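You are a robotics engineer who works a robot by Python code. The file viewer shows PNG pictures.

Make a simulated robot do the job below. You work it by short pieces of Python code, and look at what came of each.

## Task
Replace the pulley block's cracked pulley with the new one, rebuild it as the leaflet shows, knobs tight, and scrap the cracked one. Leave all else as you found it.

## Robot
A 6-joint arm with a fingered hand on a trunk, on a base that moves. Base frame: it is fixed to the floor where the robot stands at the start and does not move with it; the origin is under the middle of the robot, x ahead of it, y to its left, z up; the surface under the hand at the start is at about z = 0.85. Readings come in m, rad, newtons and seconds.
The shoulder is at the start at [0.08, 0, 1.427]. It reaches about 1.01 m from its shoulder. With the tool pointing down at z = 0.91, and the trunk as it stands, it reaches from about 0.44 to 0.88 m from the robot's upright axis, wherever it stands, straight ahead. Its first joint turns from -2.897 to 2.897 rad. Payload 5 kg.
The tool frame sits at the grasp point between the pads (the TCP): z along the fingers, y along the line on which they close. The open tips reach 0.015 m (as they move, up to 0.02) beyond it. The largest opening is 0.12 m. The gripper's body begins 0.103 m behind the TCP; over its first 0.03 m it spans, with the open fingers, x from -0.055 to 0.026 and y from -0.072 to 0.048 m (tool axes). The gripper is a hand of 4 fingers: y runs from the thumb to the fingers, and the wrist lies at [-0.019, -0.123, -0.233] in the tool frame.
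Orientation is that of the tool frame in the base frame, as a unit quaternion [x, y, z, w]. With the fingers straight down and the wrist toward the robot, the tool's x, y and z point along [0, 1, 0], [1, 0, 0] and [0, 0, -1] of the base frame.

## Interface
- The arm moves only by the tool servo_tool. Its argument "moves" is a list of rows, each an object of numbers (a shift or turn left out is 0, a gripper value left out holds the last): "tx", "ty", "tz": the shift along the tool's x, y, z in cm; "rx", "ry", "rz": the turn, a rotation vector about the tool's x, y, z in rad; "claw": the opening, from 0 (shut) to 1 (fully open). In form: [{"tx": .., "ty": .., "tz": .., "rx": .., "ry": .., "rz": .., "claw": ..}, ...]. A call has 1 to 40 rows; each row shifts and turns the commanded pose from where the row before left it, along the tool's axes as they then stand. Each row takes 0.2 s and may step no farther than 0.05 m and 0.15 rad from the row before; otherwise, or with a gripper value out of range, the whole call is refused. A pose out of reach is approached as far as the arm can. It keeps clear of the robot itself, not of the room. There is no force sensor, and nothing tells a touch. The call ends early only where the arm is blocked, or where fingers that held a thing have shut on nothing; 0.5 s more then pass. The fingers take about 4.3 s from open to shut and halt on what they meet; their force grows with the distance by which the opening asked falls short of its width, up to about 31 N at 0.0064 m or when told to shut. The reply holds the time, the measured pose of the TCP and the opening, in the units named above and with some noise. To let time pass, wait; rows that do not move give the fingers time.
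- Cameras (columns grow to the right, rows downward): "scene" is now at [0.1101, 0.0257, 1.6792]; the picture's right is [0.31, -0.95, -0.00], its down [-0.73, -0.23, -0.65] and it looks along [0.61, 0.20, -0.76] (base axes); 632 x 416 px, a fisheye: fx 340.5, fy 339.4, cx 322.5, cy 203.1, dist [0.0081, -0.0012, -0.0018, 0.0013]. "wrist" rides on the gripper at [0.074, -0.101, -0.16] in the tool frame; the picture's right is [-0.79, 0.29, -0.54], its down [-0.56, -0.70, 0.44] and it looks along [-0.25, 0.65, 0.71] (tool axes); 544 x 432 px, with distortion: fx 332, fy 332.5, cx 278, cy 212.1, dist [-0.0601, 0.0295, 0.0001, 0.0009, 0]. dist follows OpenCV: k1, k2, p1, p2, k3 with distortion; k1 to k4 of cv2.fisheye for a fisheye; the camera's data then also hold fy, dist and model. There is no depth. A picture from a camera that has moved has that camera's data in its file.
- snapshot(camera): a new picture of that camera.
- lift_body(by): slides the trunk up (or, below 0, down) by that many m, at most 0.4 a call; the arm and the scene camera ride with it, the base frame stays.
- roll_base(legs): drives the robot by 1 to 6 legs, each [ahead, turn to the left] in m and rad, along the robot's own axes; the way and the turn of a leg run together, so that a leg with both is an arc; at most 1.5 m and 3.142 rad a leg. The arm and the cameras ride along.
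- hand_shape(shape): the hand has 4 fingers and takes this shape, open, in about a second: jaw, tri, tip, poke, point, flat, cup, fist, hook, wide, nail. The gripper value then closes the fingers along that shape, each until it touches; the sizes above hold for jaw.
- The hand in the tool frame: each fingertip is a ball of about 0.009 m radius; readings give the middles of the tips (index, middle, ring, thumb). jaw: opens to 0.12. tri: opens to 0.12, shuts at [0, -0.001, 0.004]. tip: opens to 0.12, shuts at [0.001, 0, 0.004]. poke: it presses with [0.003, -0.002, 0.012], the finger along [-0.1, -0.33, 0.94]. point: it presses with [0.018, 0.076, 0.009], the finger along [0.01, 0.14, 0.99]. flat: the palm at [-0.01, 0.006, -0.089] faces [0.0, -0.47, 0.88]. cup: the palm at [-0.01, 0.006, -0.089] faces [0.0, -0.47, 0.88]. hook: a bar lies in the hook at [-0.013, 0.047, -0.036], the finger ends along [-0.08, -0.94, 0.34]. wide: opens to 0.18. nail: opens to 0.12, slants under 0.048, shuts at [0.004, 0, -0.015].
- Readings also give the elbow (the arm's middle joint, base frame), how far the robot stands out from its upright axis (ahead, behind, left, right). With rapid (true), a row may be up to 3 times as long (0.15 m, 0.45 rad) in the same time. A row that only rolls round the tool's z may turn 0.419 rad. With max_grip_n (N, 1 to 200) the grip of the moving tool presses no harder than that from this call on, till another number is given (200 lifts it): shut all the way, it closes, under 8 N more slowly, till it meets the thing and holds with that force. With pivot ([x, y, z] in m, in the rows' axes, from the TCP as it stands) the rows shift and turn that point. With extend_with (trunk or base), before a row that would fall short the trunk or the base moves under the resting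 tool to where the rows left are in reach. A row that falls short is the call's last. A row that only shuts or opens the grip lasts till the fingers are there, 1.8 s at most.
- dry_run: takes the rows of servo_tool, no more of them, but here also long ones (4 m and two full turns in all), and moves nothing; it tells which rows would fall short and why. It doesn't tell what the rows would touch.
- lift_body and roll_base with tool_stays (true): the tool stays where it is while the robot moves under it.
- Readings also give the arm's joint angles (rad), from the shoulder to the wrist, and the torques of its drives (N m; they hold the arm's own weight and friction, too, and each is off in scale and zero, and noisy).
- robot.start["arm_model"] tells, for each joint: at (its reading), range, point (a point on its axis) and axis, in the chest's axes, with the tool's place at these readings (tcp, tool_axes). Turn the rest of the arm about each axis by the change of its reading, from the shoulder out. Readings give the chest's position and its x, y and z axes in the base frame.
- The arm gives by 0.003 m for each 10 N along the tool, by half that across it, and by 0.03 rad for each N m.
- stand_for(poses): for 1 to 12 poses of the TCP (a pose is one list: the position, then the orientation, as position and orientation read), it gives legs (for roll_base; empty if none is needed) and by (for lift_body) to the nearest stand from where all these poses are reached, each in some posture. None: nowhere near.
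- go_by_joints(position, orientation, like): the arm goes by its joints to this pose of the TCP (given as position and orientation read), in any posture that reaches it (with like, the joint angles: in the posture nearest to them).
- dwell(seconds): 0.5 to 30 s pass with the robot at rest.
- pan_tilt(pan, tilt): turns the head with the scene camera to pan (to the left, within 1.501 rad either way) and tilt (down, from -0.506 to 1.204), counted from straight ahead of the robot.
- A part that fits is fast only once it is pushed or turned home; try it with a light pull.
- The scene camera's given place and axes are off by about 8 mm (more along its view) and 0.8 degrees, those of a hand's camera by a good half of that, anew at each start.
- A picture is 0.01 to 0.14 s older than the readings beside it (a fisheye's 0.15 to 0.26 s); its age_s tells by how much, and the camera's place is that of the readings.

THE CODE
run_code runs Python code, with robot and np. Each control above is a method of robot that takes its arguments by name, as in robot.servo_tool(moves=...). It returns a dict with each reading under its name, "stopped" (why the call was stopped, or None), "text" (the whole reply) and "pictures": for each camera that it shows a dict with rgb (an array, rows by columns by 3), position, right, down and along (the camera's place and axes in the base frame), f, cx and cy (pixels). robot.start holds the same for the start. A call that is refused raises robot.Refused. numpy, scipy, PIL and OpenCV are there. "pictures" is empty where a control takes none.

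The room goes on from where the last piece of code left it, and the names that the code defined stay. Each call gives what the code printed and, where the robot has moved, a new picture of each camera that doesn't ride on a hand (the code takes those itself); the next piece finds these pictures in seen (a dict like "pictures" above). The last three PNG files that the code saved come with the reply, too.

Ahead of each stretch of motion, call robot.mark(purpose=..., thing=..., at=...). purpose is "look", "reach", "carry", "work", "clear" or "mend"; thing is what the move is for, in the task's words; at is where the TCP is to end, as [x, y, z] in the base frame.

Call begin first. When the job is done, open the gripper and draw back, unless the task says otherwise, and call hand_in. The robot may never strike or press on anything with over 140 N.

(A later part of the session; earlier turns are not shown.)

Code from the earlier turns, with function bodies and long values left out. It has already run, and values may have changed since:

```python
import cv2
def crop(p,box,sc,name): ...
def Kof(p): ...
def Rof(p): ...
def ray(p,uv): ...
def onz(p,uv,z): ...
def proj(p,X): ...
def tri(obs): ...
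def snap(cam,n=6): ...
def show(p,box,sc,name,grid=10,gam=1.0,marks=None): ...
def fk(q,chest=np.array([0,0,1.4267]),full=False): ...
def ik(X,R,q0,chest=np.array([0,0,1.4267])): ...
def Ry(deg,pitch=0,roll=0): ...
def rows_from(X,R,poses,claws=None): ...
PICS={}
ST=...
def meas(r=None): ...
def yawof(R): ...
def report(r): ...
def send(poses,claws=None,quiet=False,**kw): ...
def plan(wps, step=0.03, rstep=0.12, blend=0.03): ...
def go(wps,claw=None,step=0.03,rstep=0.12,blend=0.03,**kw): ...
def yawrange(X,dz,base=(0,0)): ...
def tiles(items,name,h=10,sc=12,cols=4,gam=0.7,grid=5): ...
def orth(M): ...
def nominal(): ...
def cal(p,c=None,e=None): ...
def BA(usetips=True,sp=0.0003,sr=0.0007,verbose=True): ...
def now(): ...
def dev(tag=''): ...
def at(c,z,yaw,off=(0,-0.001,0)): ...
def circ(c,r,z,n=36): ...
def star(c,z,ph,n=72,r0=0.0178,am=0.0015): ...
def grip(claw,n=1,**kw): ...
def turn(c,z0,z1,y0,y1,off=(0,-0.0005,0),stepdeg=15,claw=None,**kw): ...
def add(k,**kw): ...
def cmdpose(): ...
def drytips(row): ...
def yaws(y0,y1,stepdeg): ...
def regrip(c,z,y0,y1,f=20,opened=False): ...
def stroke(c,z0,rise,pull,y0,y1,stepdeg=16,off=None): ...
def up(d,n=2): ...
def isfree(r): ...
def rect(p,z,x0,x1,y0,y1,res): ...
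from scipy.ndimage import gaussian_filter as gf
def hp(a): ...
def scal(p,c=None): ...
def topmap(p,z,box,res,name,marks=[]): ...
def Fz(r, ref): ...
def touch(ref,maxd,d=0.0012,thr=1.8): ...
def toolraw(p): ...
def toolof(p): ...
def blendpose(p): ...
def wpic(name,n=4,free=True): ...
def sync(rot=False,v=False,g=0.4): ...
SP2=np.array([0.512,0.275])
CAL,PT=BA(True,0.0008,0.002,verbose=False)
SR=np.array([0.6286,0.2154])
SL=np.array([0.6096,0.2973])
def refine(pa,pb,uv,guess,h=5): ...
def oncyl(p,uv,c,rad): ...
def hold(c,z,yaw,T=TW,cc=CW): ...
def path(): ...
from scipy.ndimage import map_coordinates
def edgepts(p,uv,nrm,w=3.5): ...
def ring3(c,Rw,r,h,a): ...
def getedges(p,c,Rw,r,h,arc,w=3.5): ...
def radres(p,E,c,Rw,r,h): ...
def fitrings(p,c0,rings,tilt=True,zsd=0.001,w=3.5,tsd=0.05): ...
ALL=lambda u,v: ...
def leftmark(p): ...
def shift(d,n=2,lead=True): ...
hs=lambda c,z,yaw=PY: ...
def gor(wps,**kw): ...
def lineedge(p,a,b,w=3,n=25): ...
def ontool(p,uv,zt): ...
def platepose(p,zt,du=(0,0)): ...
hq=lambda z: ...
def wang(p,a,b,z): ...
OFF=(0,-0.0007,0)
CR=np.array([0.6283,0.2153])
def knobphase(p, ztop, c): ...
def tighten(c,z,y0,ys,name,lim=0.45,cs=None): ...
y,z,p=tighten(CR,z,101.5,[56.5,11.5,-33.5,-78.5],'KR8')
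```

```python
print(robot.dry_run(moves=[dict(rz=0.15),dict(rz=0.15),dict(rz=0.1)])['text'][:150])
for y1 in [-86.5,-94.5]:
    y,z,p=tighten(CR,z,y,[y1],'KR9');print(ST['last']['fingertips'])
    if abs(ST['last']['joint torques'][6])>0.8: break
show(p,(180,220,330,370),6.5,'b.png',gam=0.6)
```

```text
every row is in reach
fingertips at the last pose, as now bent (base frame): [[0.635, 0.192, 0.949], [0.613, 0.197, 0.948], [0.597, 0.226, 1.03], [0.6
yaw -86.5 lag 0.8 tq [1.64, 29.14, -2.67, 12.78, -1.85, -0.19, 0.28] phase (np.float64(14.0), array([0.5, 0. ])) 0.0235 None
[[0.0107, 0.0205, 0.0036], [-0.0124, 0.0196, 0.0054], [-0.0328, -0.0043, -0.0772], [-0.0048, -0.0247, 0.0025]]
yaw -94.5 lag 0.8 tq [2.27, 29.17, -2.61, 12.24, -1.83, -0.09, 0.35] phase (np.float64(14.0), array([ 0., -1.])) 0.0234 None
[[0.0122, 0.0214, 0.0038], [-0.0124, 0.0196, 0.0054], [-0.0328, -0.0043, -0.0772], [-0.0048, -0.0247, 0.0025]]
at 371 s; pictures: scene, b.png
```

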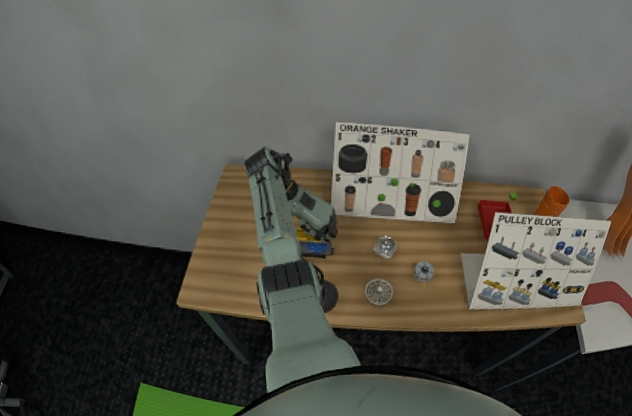

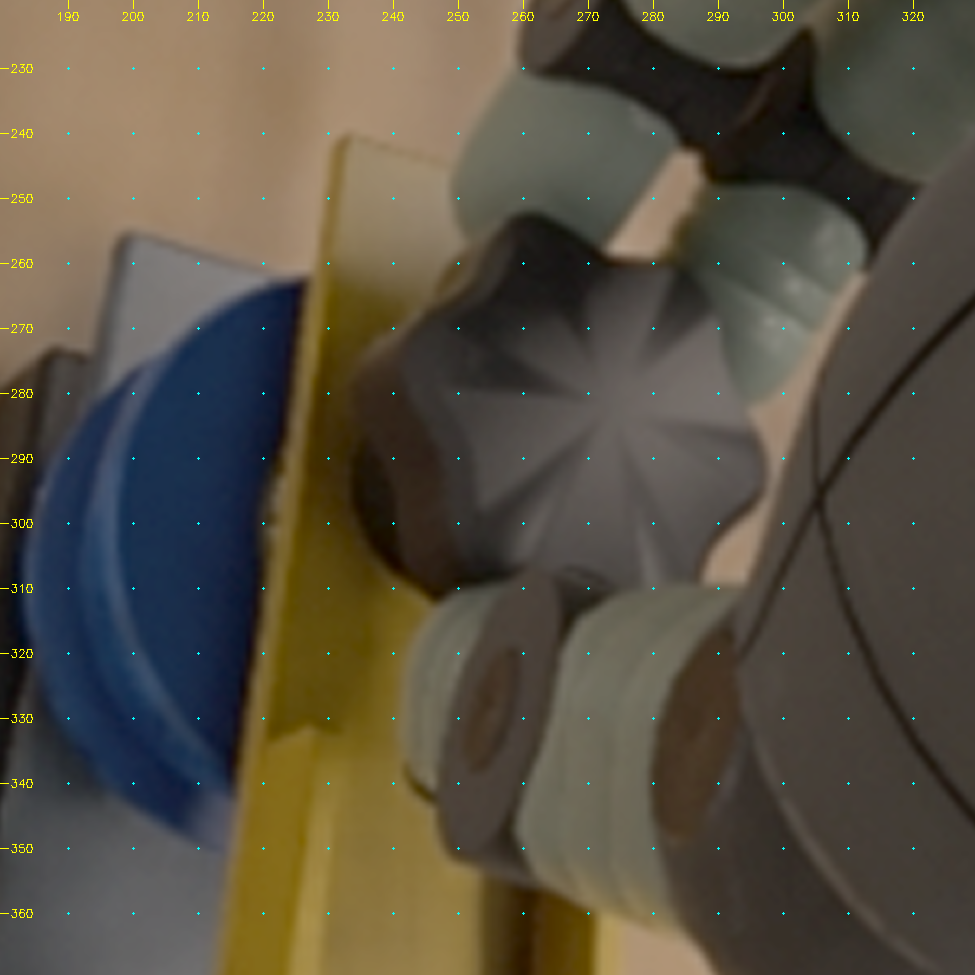

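```python
z=0.953
regrip(CR,z,y,40.5,f=31);p=wpic('tmp',free=False);print(knobphase(p,0.9566,SR))
def tighten(c,z,y0,ys,name,lim=0.7,plim=22):
    y=y0
    for y1 in ys:
        r=stroke(c,z,0.00075*(y1-y)/180,0,y,y1,stepdeg=8);z+=0.00075*(y1-y)/180;y=y1
        p=wpic(name,free=False);ph=knobphase(p,0.957,c);t=r['joint torques'];ya=yawof(toolraw(PICS[name])[1])
        print('yaw',y,'lag %.1f'%(ya-y),'tq',t,'phase',ph[0],ph[1],'knob valley %.1f'%(ya+ph[0]),r['opening'],r['stopped'])
        if r['stopped'] or abs(t[6])>lim or abs(ph[0])>plim: break
    return y,z,p
y,z,p=tighten(CR,z,40.5,[20.5,5.5,-9.5,-24.5,-39.5],'KR10')
show(p,(180,220,330,370),6.5,'b.png',gam=0.6);print(ST['last']['fingertips'])
```

```text
closed t 376.9 X [0.6303 0.2159 0.9523] yaw 40.8 dev mm [ 1.6  0.5 -0.7] deg [ 0.1  -0.15  0.34] open 0.0305 
    tips [[11.3, 23.5, 4.0], [-12.2, 22.4, 3.8], [0.4, -24.5, 3.4]] tq [1.74, 20.0, -2.51, 12.49, 0.56, 1.25, -0.05] 
(np.float64(-1.0), array([ 1. , -1.5]))
yaw 20.5 lag 0.9 tq [2.85, 18.62, -2.55, 13.17, -0.31, 1.36, 0.19] phase 19.0 [1.5 0. ] knob valley 40.4 0.025 None
yaw 5.5 lag 1.6 tq [2.06, 19.95, -2.45, 13.75, -0.64, 1.88, 0.58] phase -27.0 [-0.5  1. ] knob valley -19.9 0.0242 None
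[[0.0125, 0.0202, 0.0041], [-0.0116, 0.0204, 0.004], [-0.0337, -0.0057, -0.0788], [-0.009, -0.0224, 0.0022]]
at 379 s; pictures: scene, b.png
```

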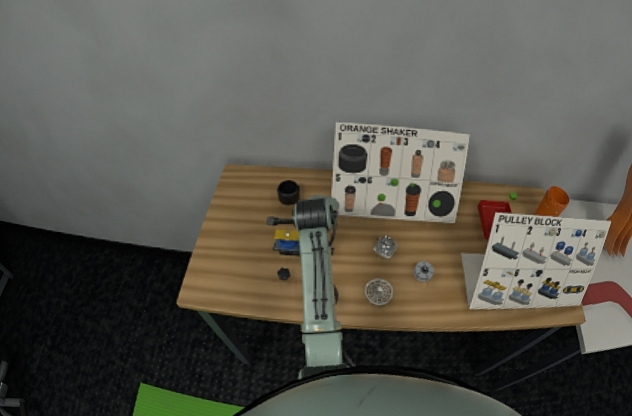

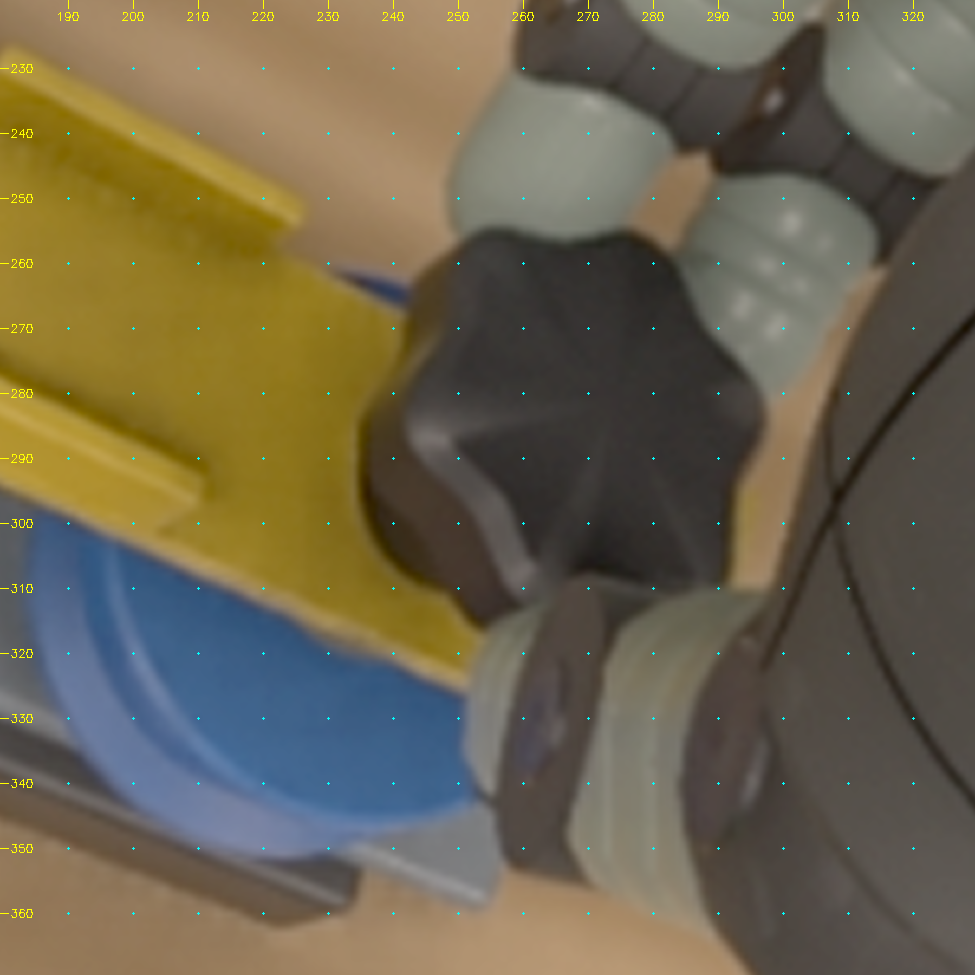

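```python
robot.mark(purpose='clear',thing='first knob',at=[*SR,0.99])
grip(0.44);sync()
p=wpic('KRf');show(p,(180,220,330,370),6.5,'a.png',gam=0.6,marks=proj(p,np.r_[star(SR,0.954,10.5),[[*SR,0.9568]],[PT['tabFR']]]))
q=cal(PICS['Wu2']);ph,d=knobphase(q,0.8803,SP2);K2=onz(q,proj(q,[*SP2,0.8777])+d-[0.7,0],0.8777)[:2];Y2=60+ph;print(K2,Y2)
robot.mark(purpose='reach',thing='second knob',at=[*K2,0.877])
OK_=(0,-0.0007,0)
gor([at(CR,0.995,5.5,OFF),at(K2,0.99,Y2,OK_),at(K2,0.90,Y2,OK_)],step=0.025,rstep=0.14,blend=0.02);dev()
p=wpic('L0');show(p,(200,230,330,360),7,'b.png',gam=0.6,marks=proj(p,np.r_[star(K2,0.8777,Y2+30),[[*K2,0.8803]]]));print(knobphase(p,0.8803,K2))
```

```text
[0.5101 0.275 ] 67.0
 t 384.2 X [0.5119 0.2729 0.9004] yaw 67.3 dev mm [ 1.4 -2.4 -0. ] deg [ 0.07 -0.06  0.24] open 0.053 
    tips [[10.3, 35.8, 5.1], [-10.4, 36.5, 4.2], [0.5, -37.1, 4.1]] tq [1.35, 14.66, -2.52, 12.24, 0.92, 1.0, -0.1] 
(np.float64(0.0), array([-1. , -0.5]))
at 384 s; pictures: scene, a.png, b.png
```

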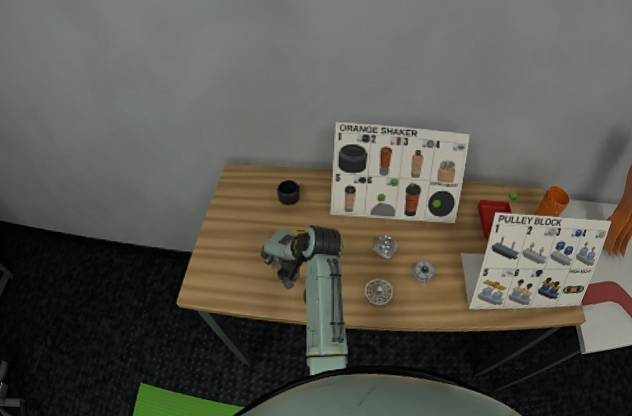

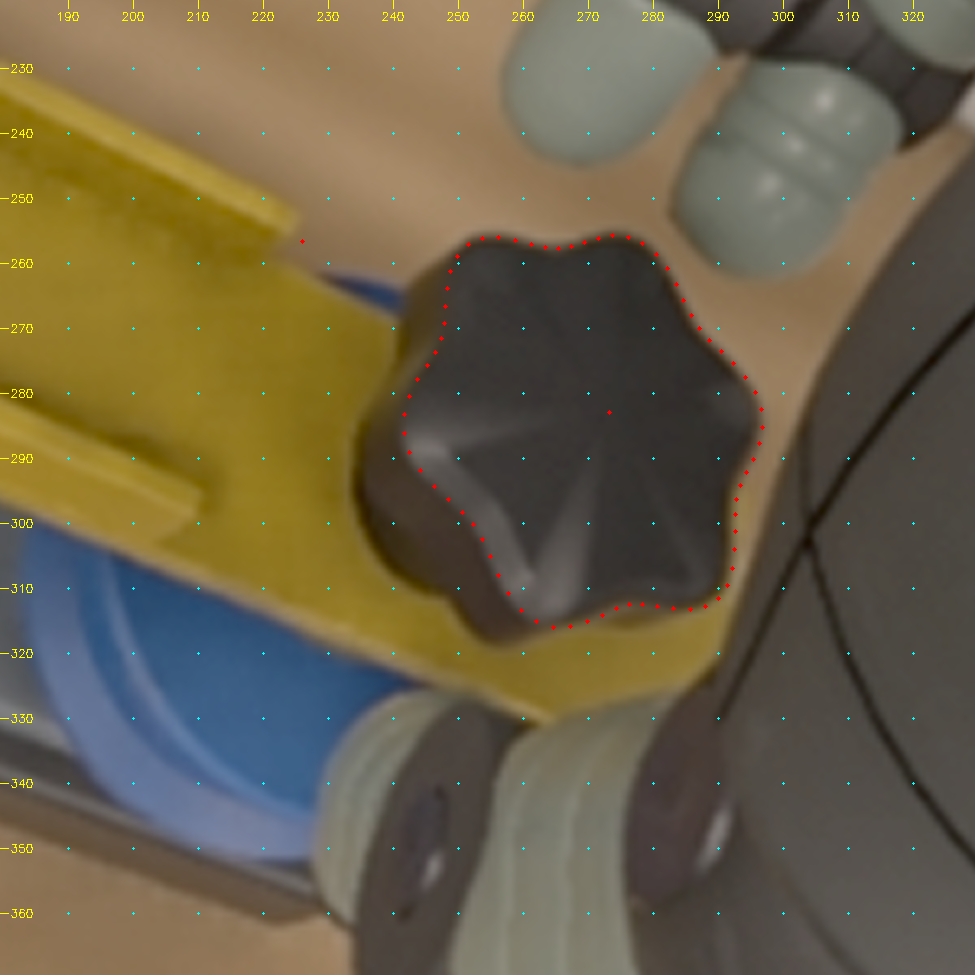

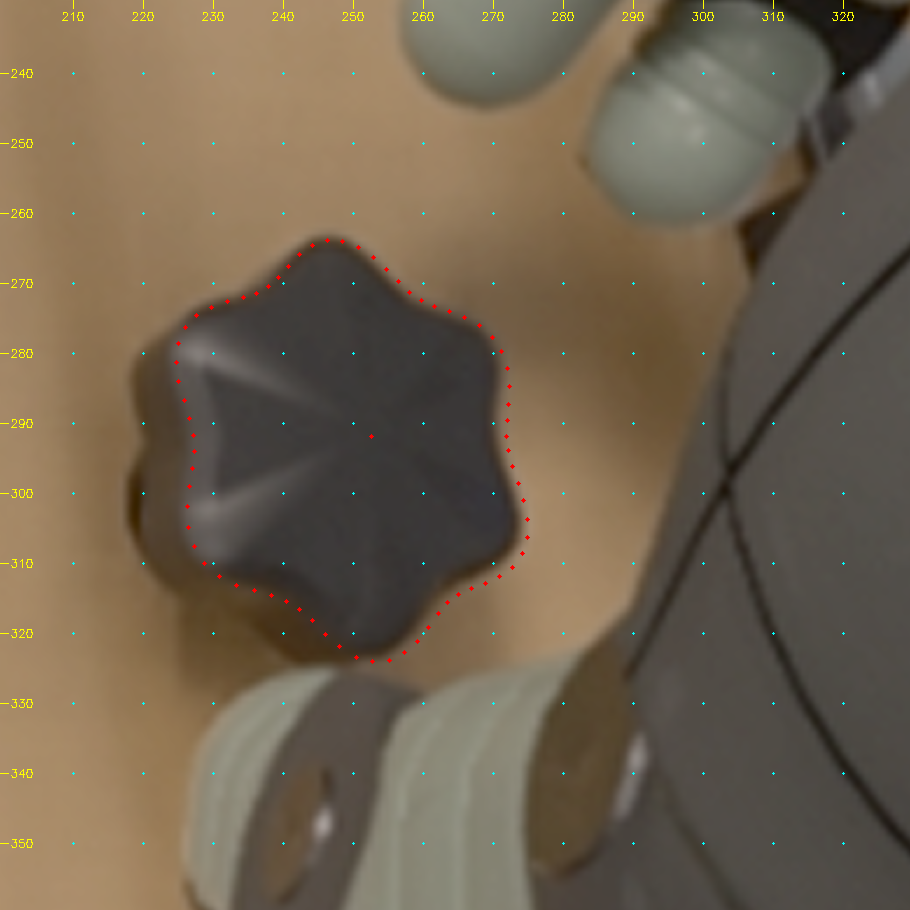

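```python
K2=K2+[-0.0005,0.0005]
go([at(K2,0.8765,Y2,OK_)],step=0.008,quiet=True);sync()
r=grip(0.0,max_grip_n=20);sync();dev('closed')
p=wpic('L2');show(p,(210,230,330,350),8,'a.png',gam=0.6,marks=proj(p,np.r_[star(K2,0.8777,Y2+30),[[*K2,0.8803]]]))
robot.mark(purpose='carry',thing='second knob onto its stud',at=[*SL,0.959])
if 0.023<r['opening']<0.033:
    gor([at(K2,0.998,75,OK_),at(SL,1.0,118,OK_),at(SL,0.976,118,OK_)],step=0.022,rstep=0.14,blend=0.02);dev()
    p=wpic('L3');show(p,(210,230,330,350),8,'b.png',gam=0.6,marks=proj(p,np.r_[star(SL,0.9772,28),[[*SL,0.9798]],circ(SL,0.005,0.926,12)]))
```

```text
closed t 387.3 X [0.5105 0.2746 0.8767] yaw 67.3 dev mm [ 0.4 -1.4 -0.2] deg [ 0.08 -0.11  0.29] open 0.0303 
    tips [[11.7, 22.8, 5.2], [-10.6, 24.1, 3.8], [1.2, -25.1, 3.1]] tq [1.62, 15.26, -2.5, 12.2, 0.97, 0.91, -0.02] 
 t 390.3 X [0.6093 0.2987 0.9744] yaw 118.3 dev mm [-0.1  0.7 -1.5] deg [-0.13  0.4   0.23] open 0.029 
    tips [[11.7, 22.8, 5.2], [-10.4, 22.4, 4.5], [0.1, -24.8, 2.8]] tq [1.24, 26.63, -2.53, 11.14, 1.17, -0.09, -0.01]
at 390 s; pictures: scene, a.png, b.png
```

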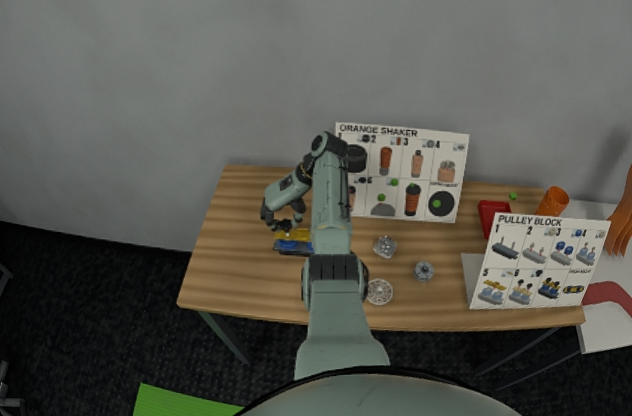

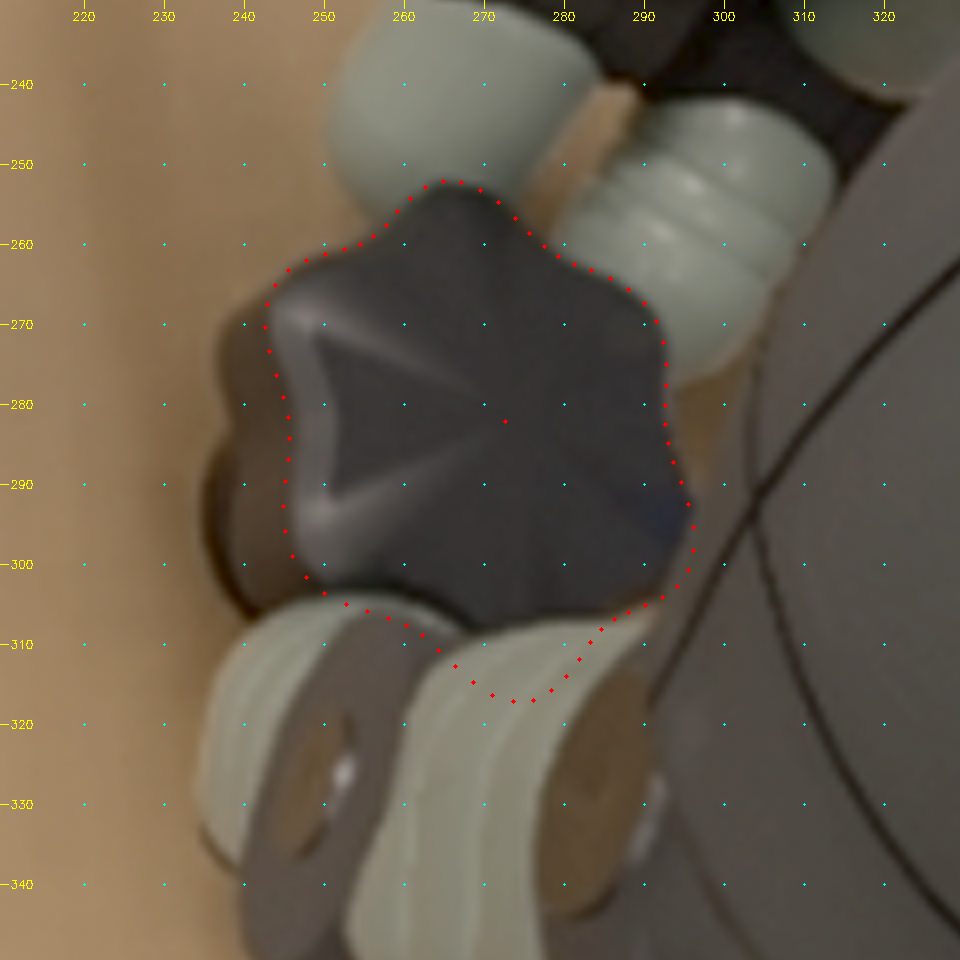

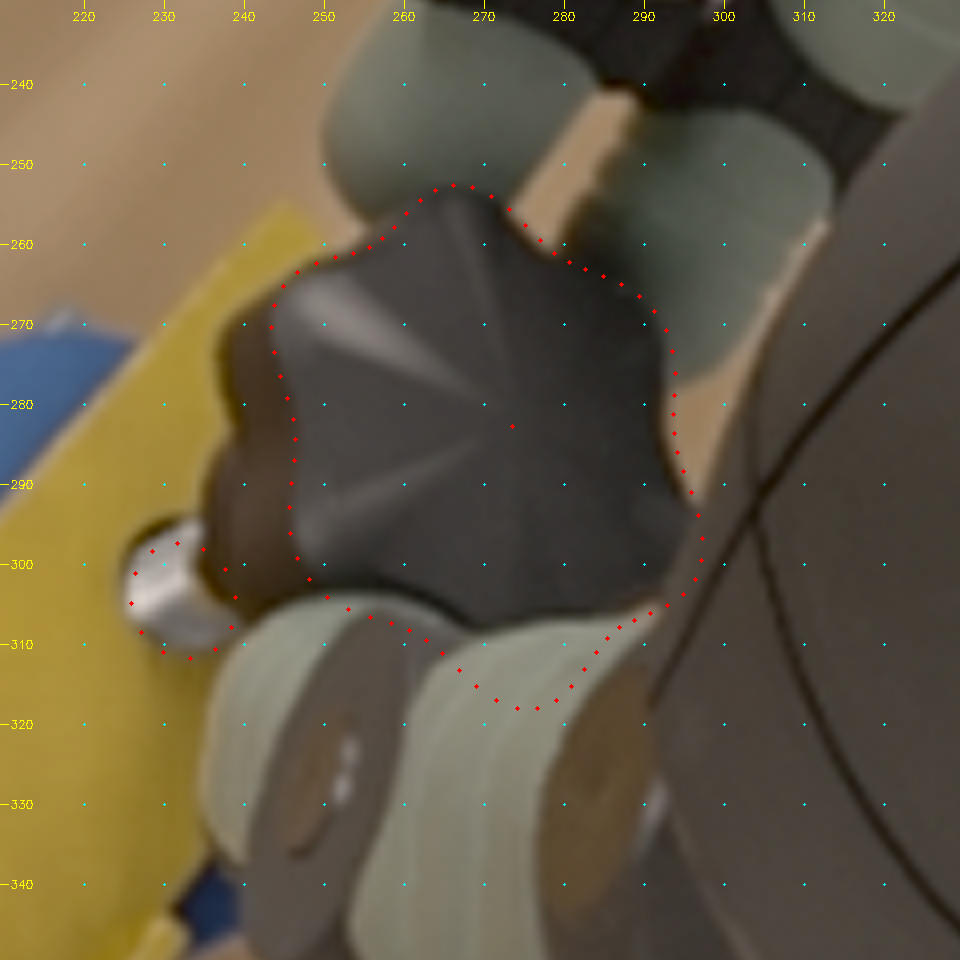

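```python
p2=cal(PICS['L2']);zt=p2['tool'][0][2]-0.8803;kt=ontool(p,(273.5,282.0),zt)[0];X,R=p['tool'];kw=X+R@kt
st=onz(p,(232.2,303.3),0.926);d=st[:2]-kw[:2];print('knob in tool',kt,'world',kw,'stud',st,d)
ref=ST['last'];r=shift([d[0],d[1],-0.009],3);ref=r
r=shift([0,0,-0.006],4);F=Fz(r,ref);dev();print(F)
p=wpic('L5',free=False);show(p,(180,230,330,380),6.5,'a.png',gam=0.6)
if F[2]<2.5:
    r=shift([0,0,0.9568-ST['X'][2]],3);F=Fz(r,ref);dev();print(F)
    p=wpic('L6',free=False);show(p,(180,230,330,380),6.5,'b.png',gam=0.6)
```

```text
knob in tool [ 0.0002  0.0001 -0.0034] world [0.6093 0.2983 0.9788] stud [0.6088 0.2976 0.926 ] [-0.0005 -0.0007]
 t 392.3 X [0.6099 0.2962 0.9604] yaw 118.2 dev mm [ 0.8 -1.2 -0.4] deg [-0.01  0.07  0.16] open 0.0289 
    tips [[11.7, 22.8, 5.2], [-10.4, 22.4, 4.5], [0.1, -24.8, 2.8]] tq [1.68, 25.25, -2.66, 10.71, 1.04, -0.49, 0.0] 
[1.4125 1.0309 0.8631]
 t 393.1 X [0.61   0.2964 0.9582] yaw 118.1 dev mm [ 0.9 -1.   1.5] deg [0.04 0.21 0.02] open 0.0289 
    tips [[11.3, 21.6, 4.9], [-11.4, 22.8, 3.8], [0.1, -24.8, 2.8]] tq [1.29, 24.32, -2.43, 9.71, 0.65, 0.18, -0.16] 
[-0.4163 -0.3416  5.1077]
at 393 s; pictures: scene, a.png, b.png
```

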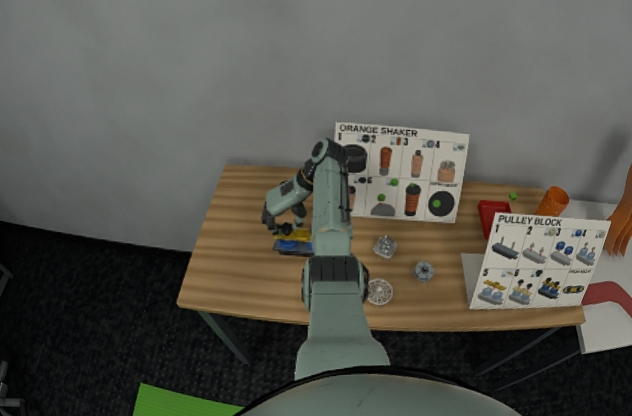

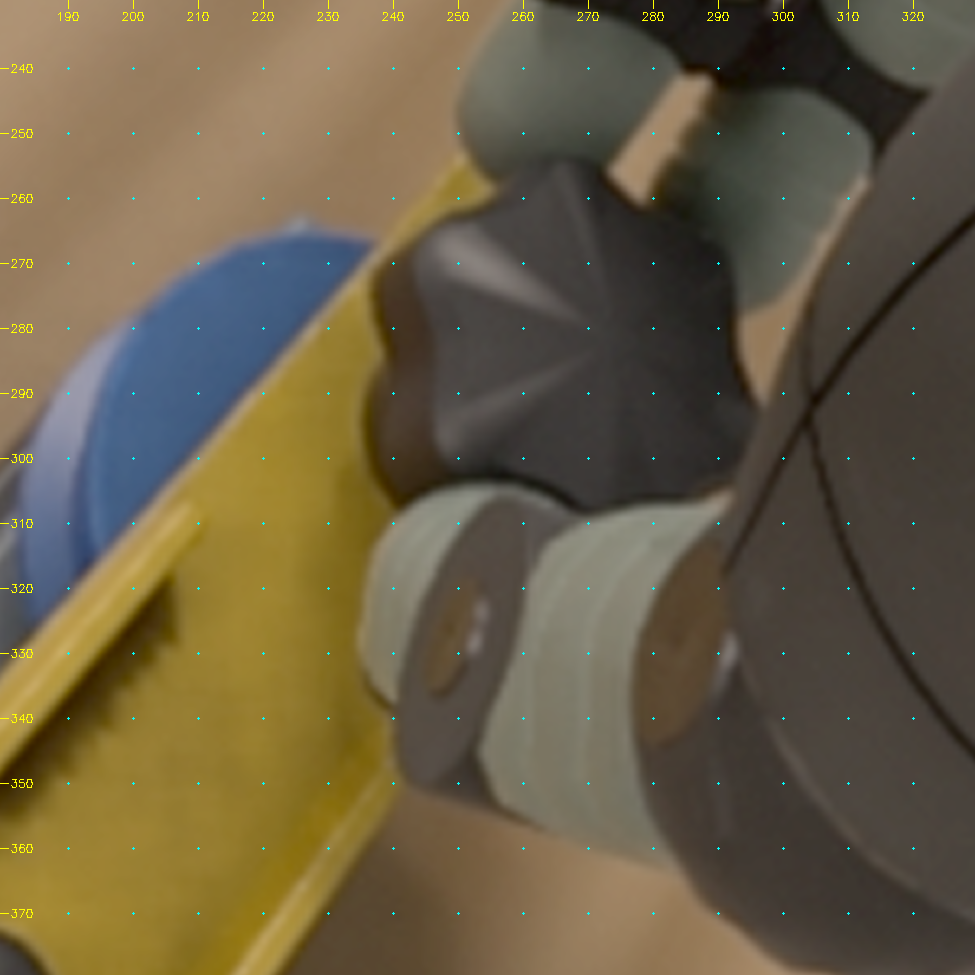

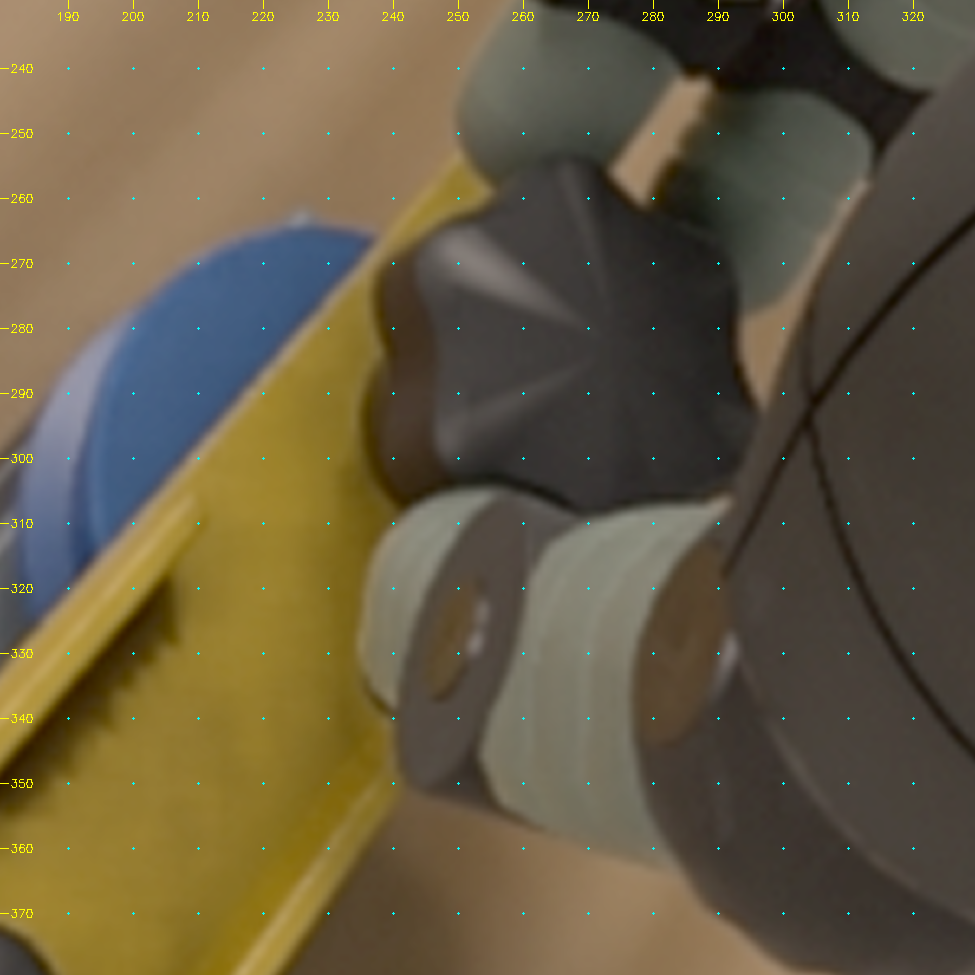

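```python
robot.mark(purpose='work',thing='screw on the second knob',at=[*SL,0.953])
CL=np.array([0.6093,0.2973]);z=ST['X'][2]
r=stroke(CL,z,-0.001,0,118,-78.5,stepdeg=12,off=(0,0,0));dev('end')
p=wpic('L7',free=False);print(knobphase(p,0.962,SL))
r=up(0.006,3);dev('pull')
p=wpic('L8',free=False);show(p,(180,220,330,370),6.5,'b.png',gam=0.6,marks=proj(p,np.r_[star(SL,0.959,11.5),[[*SL,0.9616]]]))
```

```text
sync [-0.8 -0.3 -1.3] [0. 0. 0.]
end t 397.1 X [0.6086 0.2968 0.958 ] yaw -78.2 dev mm [-0.4 -0.4  2.7] deg [-0.15 -0.43  0.29] open 0.0298 
    tips [[11.3, 22.2, 3.4], [-9.8, 22.0, 3.5], [0.1, -24.8, 2.8]] tq [1.53, 22.94, -2.59, 9.0, -0.58, -0.65, -0.11] 
(np.float64(-1.0), array([1., 1.]))
pull t 397.8 X [0.6083 0.2966 0.9582] yaw -78.3 dev mm [-0.5 -0.5 -2.8] deg [-0.12 -0.03  0.22] open 0.0293 
    tips [[11.3, 22.2, 3.4], [-10.6, 22.8, 4.3], [0.1, -24.8, 2.8]] tq [1.82, 29.5, -2.59, 12.26, -1.88, -0.62, -0.01]
at 398 s; pictures: scene, b.png
```

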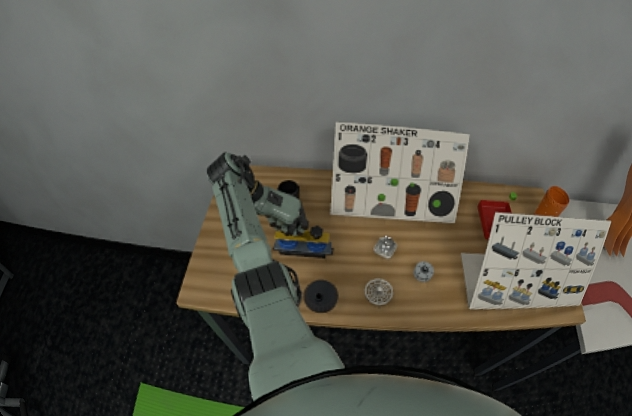

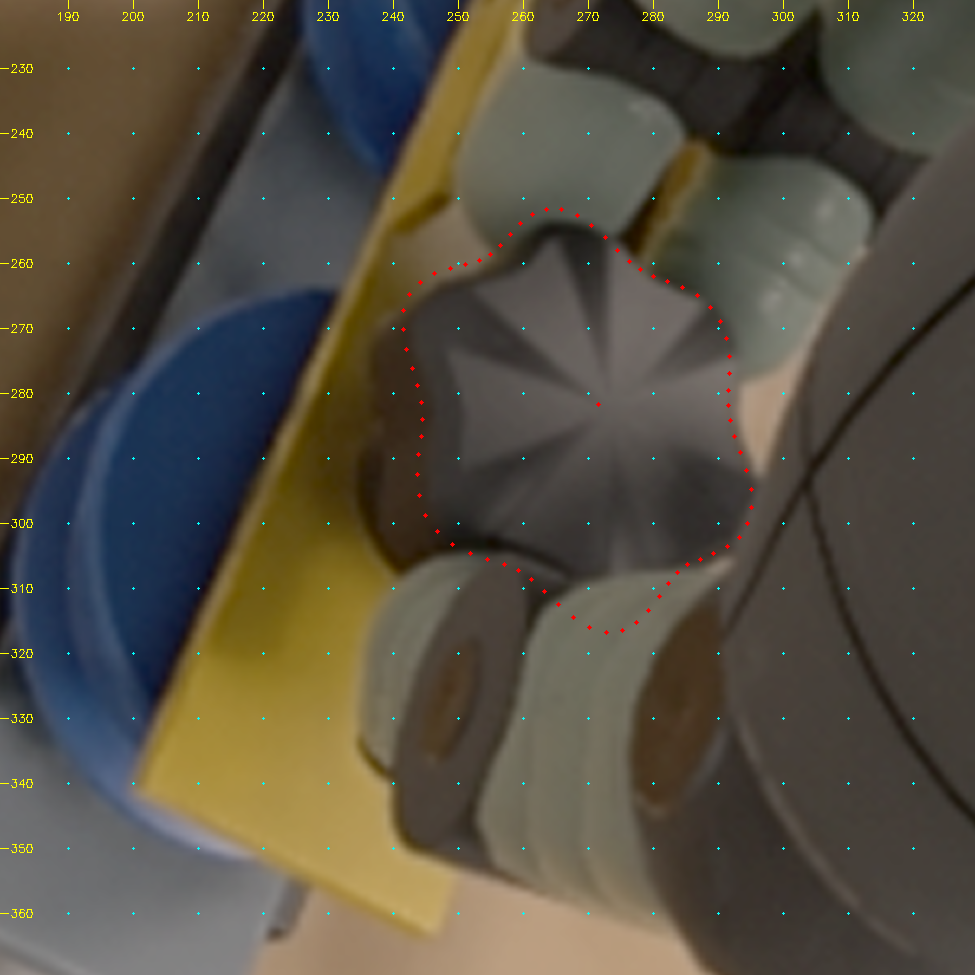

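```python
ok=True
for i in range(2,8):
    z=0.9590-0.00075*(i-1)
    regrip(CL,z,-78.5,101.5)
    r=stroke(CL,z,-0.001,0,101.5,-78.5);X,R=dev('end %d'%i)
    if r['stopped'] or abs(r['joint torques'][6])>0.4: ok=False;break
p=wpic('KL7',free=False);ph=knobphase(p,0.9573,SL);print(ph)
if ok:
    z=0.9538;y0=101.5+ph[0]
    regrip(CL,z,-78.5,y0,f=31)
    y,z,p=tighten(CL,z,y0,[-40,-72,-83,-92],'KL8',plim=27)
show(p,(180,220,330,370),6.5,'b.png',gam=0.6);print(ST['last']['fingertips'])
```

```text
closed t 403.9 X [0.6105 0.2979 0.9577] yaw 101.5 dev mm [ 1.1  0.  -1.1] deg [ 0.14 -0.26  0.02] open 0.0296 
    tips [[11.6, 23.5, 4.7], [-11.3, 22.7, 4.2], [0.3, -26.0, 3.2]] tq [1.59, 25.13, -2.52, 11.17, 1.14, 0.15, -0.03] 
end 2 t 407.1 X [0.6096 0.2952 0.9576] yaw -78.4 dev mm [-0.2 -1.3  0.6] deg [-0.11 -0.32  0.08] open 0.0276 
    tips [[10.9, 21.0, 4.5], [-12.3, 22.0, 3.3], [0.3, -26.0, 3.2]] tq [3.09, 25.94, -2.65, 10.33, -1.79, -0.47, -0.06] 
closed t 413.1 X [0.6094 0.2966 0.9581] yaw 101.8 dev mm [ 0.  -1.3  0.9] deg [0.02 0.19 0.26] open 0.0293 
    tips [[12.5, 21.8, 4.3], [-10.8, 22.0, 3.7], [-0.4, -25.8, 3.2]] tq [1.72, 25.11, -2.59, 11.53, 1.05, 0.27, -0.02] 
end 3 t 416.3 X [0.6088 0.2961 0.9577] yaw -78.6 dev mm [-0.8 -0.4  1.5] deg [-0.17 -0.18 -0.09] open 0.0283 
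    tips [[12.5, 21.8, 4.3], [-11.5, 21.8, 3.5], [-0.4, -25.8, 3.2]] tq [1.15, 25.19, -2.5, 9.55, -0.68, -1.01, -0.22] 
closed t 422.2 X [0.6099 0.2981 0.9565] yaw 101.6 dev mm [ 0.6  0.5 -0.6] deg [0.13 0.   0.13] open 0.0314 
    tips [[10.8, 23.3, 4.1], [-11.2, 22.9, 3.5], [-0.1, -24.6, 2.9]] tq [1.51, 25.48, -2.54, 11.19, 1.27, 0.18, -0.01] 
end 4 t 425.4 X [0.6102 0.2961 0.9578] yaw -78.6 dev mm [ 0.5 -0.5  2. ] deg [-0.42 -0.35 -0.11] open 0.029 
    tips [[10.6, 22.6, 5.0], [-10.3, 21.9, 4.2], [-0.4, -26.5, 2.8]] tq [2.51, 25.17, -2.37, 9.58, -1.23, -0.63, -0.12] 
closed t 431.3 X [0.609  0.2979 0.9545] yaw 101.6 dev mm [-0.5  0.5 -1.5] deg [0.27 0.15 0.08] open 0.0308 
    tips [[10.6, 21.8, 4.2], [-11.3, 23.0, 4.0], [0.9, -24.1, 3.1]] tq [1.98, 26.11, -2.54, 11.58, 1.1, 0.28, -0.03] 
end 5 t 434.4 X [0.61   0.2955 0.9547] yaw -78.3 dev mm [ 0.5 -1.1  0.1] deg [-0.06 -0.08  0.23] open 0.0294 
    tips [[10.9, 22.4, 5.1], [-11.2, 21.3, 4.1], [0.1, -24.8, 3.2]] tq [0.91, 25.56, -2.47, 10.13, -0.96, -0.75, -0.16] 
closed t 440.4 X [0.61   0.2983 0.9551] yaw 101.5 dev mm [0.8 0.4 0. ] deg [ 0.35  0.01 -0.03] open 0.0277 
    tips [[10.8, 22.4, 4.8], [-11.6, 21.3, 4.8], [-0.5, -26.0, 3.1]] tq [1.66, 25.74, -2.44, 11.62, 1.13, 0.31, -0.04] 
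end 6 t 443.5 X [0.61   0.2958 0.9536] yaw -78.4 dev mm [ 0.2 -0.7 -0.5] deg [-0.16 -0.27  0.08] open 0.0267 
    tips [[12.1, 20.4, 4.9], [-11.6, 21.3, 4.8], [-0.5, -26.0, 3.1]] tq [1.39, 25.07, -2.7, 9.72, -0.86, -0.91, -0.2] 
closed t 449.6 X [0.6094 0.2977 0.9552] yaw 101.5 dev mm [0.3 0.1 0.5] deg [ 0.06  0.03 -0.01] open 0.0313 
    tips [[11.9, 22.5, 4.2], [-11.4, 23.6, 4.8], [-0.7, -25.4, 2.3]] tq [1.82, 24.84, -2.51, 11.65, 1.13, 0.05, -0.03] 
end 7 t 452.7 X [0.6095 0.2971 0.9534] yaw -78.4 dev mm [-0.1  0.4  0.1] deg [-0.26 -0.49  0.07] open 0.0302 
    tips [[10.7, 22.0, 4.0], [-10.8, 22.3, 4.7], [-0.9, -24.7, 2.5]] tq [3.4, 26.29, -2.66, 11.21, -1.99, -0.19, 0.1] 
(np.float64(1.0), array([0.5, 1. ]))
closed t 458.9 X [0.6105 0.2976 0.9541] yaw 102.7 dev mm [1.2 0.  0.4] deg [0.14 0.16 0.17] open 0.0281 
    tips [[11.4, 21.9, 4.9], [-11.4, 22.3, 5.0], [0.1, -25.2, 2.5]] tq [1.85, 24.94, -2.62, 11.43, 1.27, 0.21, -0.05] 
yaw -40 lag 0.6 tq [2.97, 23.37, -2.58, 12.74, -2.12, 0.68, 0.01] phase 3.0 [ 0.  -0.5] knob valley -36.4 0.0256 None
yaw -72 lag 1.0 tq [3.19, 26.84, -2.66, 11.08, -2.27, -1.39, 0.15] phase 10.0 [0.  0.5] knob valley -61.0 0.025 None
yaw -83 lag 1.1 tq [2.68, 27.38, -2.75, 10.86, -1.7, -1.1, 0.35] phase 19.0 [-0.5  0. ] knob valley -62.9 0.0243 None
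yaw -92 lag 1.6 tq [4.06, 28.77, -2.43, 11.17, -2.2, -0.72, 0.65] phase 28.0 [-1.5 -2.5] knob valley -62.4 0.0238 None
[[0.0126, 0.0201, 0.0035], [-0.0122, 0.0203, 0.0044], [-0.0328, -0.0047, -0.0782], [-0.0059, -0.0241, 0.0028]]
at 467 s; pictures: scene, b.png
```

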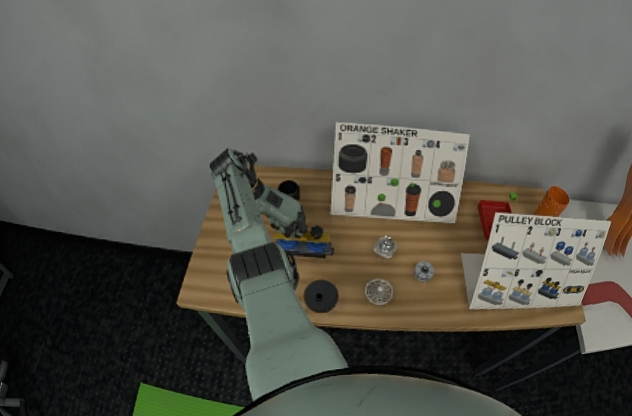

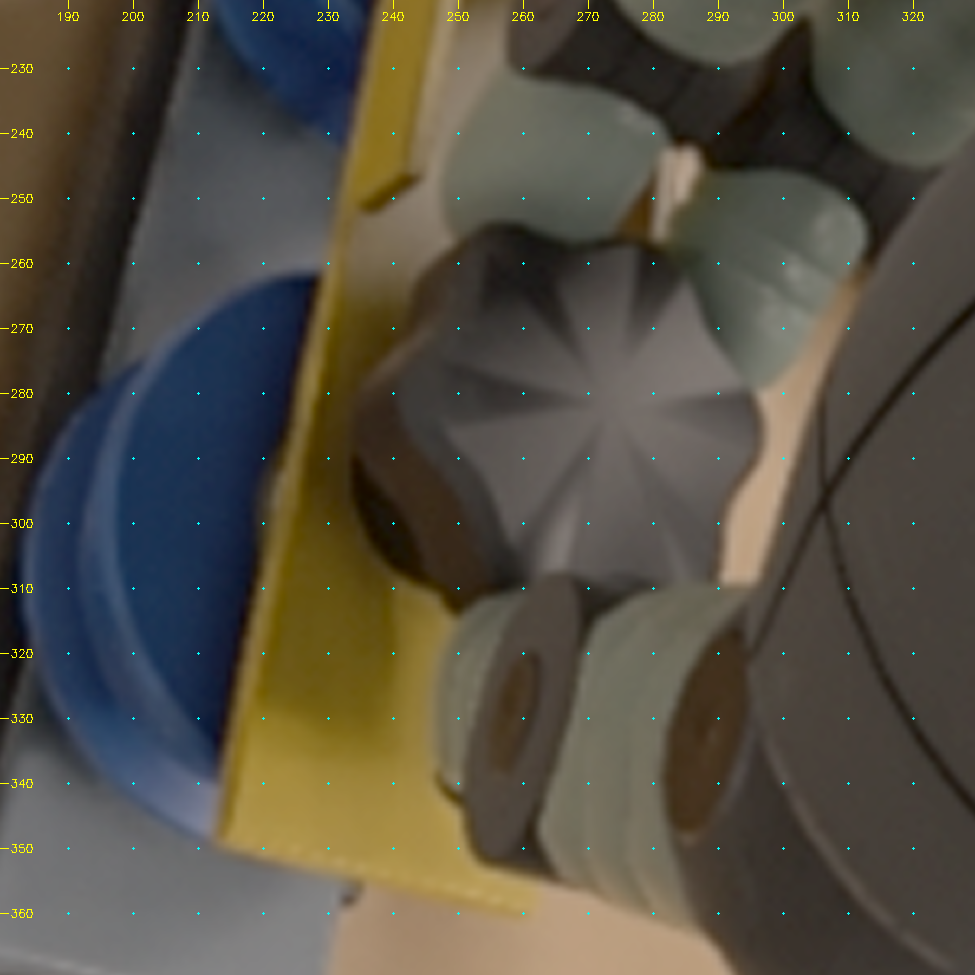

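```python
robot.mark(purpose='clear',thing='second knob',at=[*SL,1.0])
grip(0.44);sync()
gor([at(CL,0.975,-90,OFF),at(CL,1.005,-78,OFF)],step=0.02,blend=0.01);dev()
p=wpic('F0');show(p,(130,150,330,400),4,'a.png',gam=0.6,marks=proj(p,np.r_[star(SL,0.954,-32.5),star(SR,0.954,10.5)]))
q=cal(PICS['B0']);show(q,(220,0,544,200),3.3,'b.png',gam=0.7,grid=20)
q=cal(PICS['B1']);show(q,(250,0,450,130),5,'c.png',gam=0.7,grid=20)
```

```text
t 470.0 X [0.6085 0.2959 1.0029] yaw -77.5 dev mm [-0.9 -0.8 -2.3] deg [ 0.11 -0.02  0.32] open 0.0514 
    tips [[11.1, 34.6, 4.9], [-11.0, 35.4, 4.4], [-0.3, -36.8, 4.5]] tq [1.76, 26.84, -2.44, 10.45, -1.41, -0.15, -0.01]
at 470 s; pictures: scene, a.png, b.png, c.png
```

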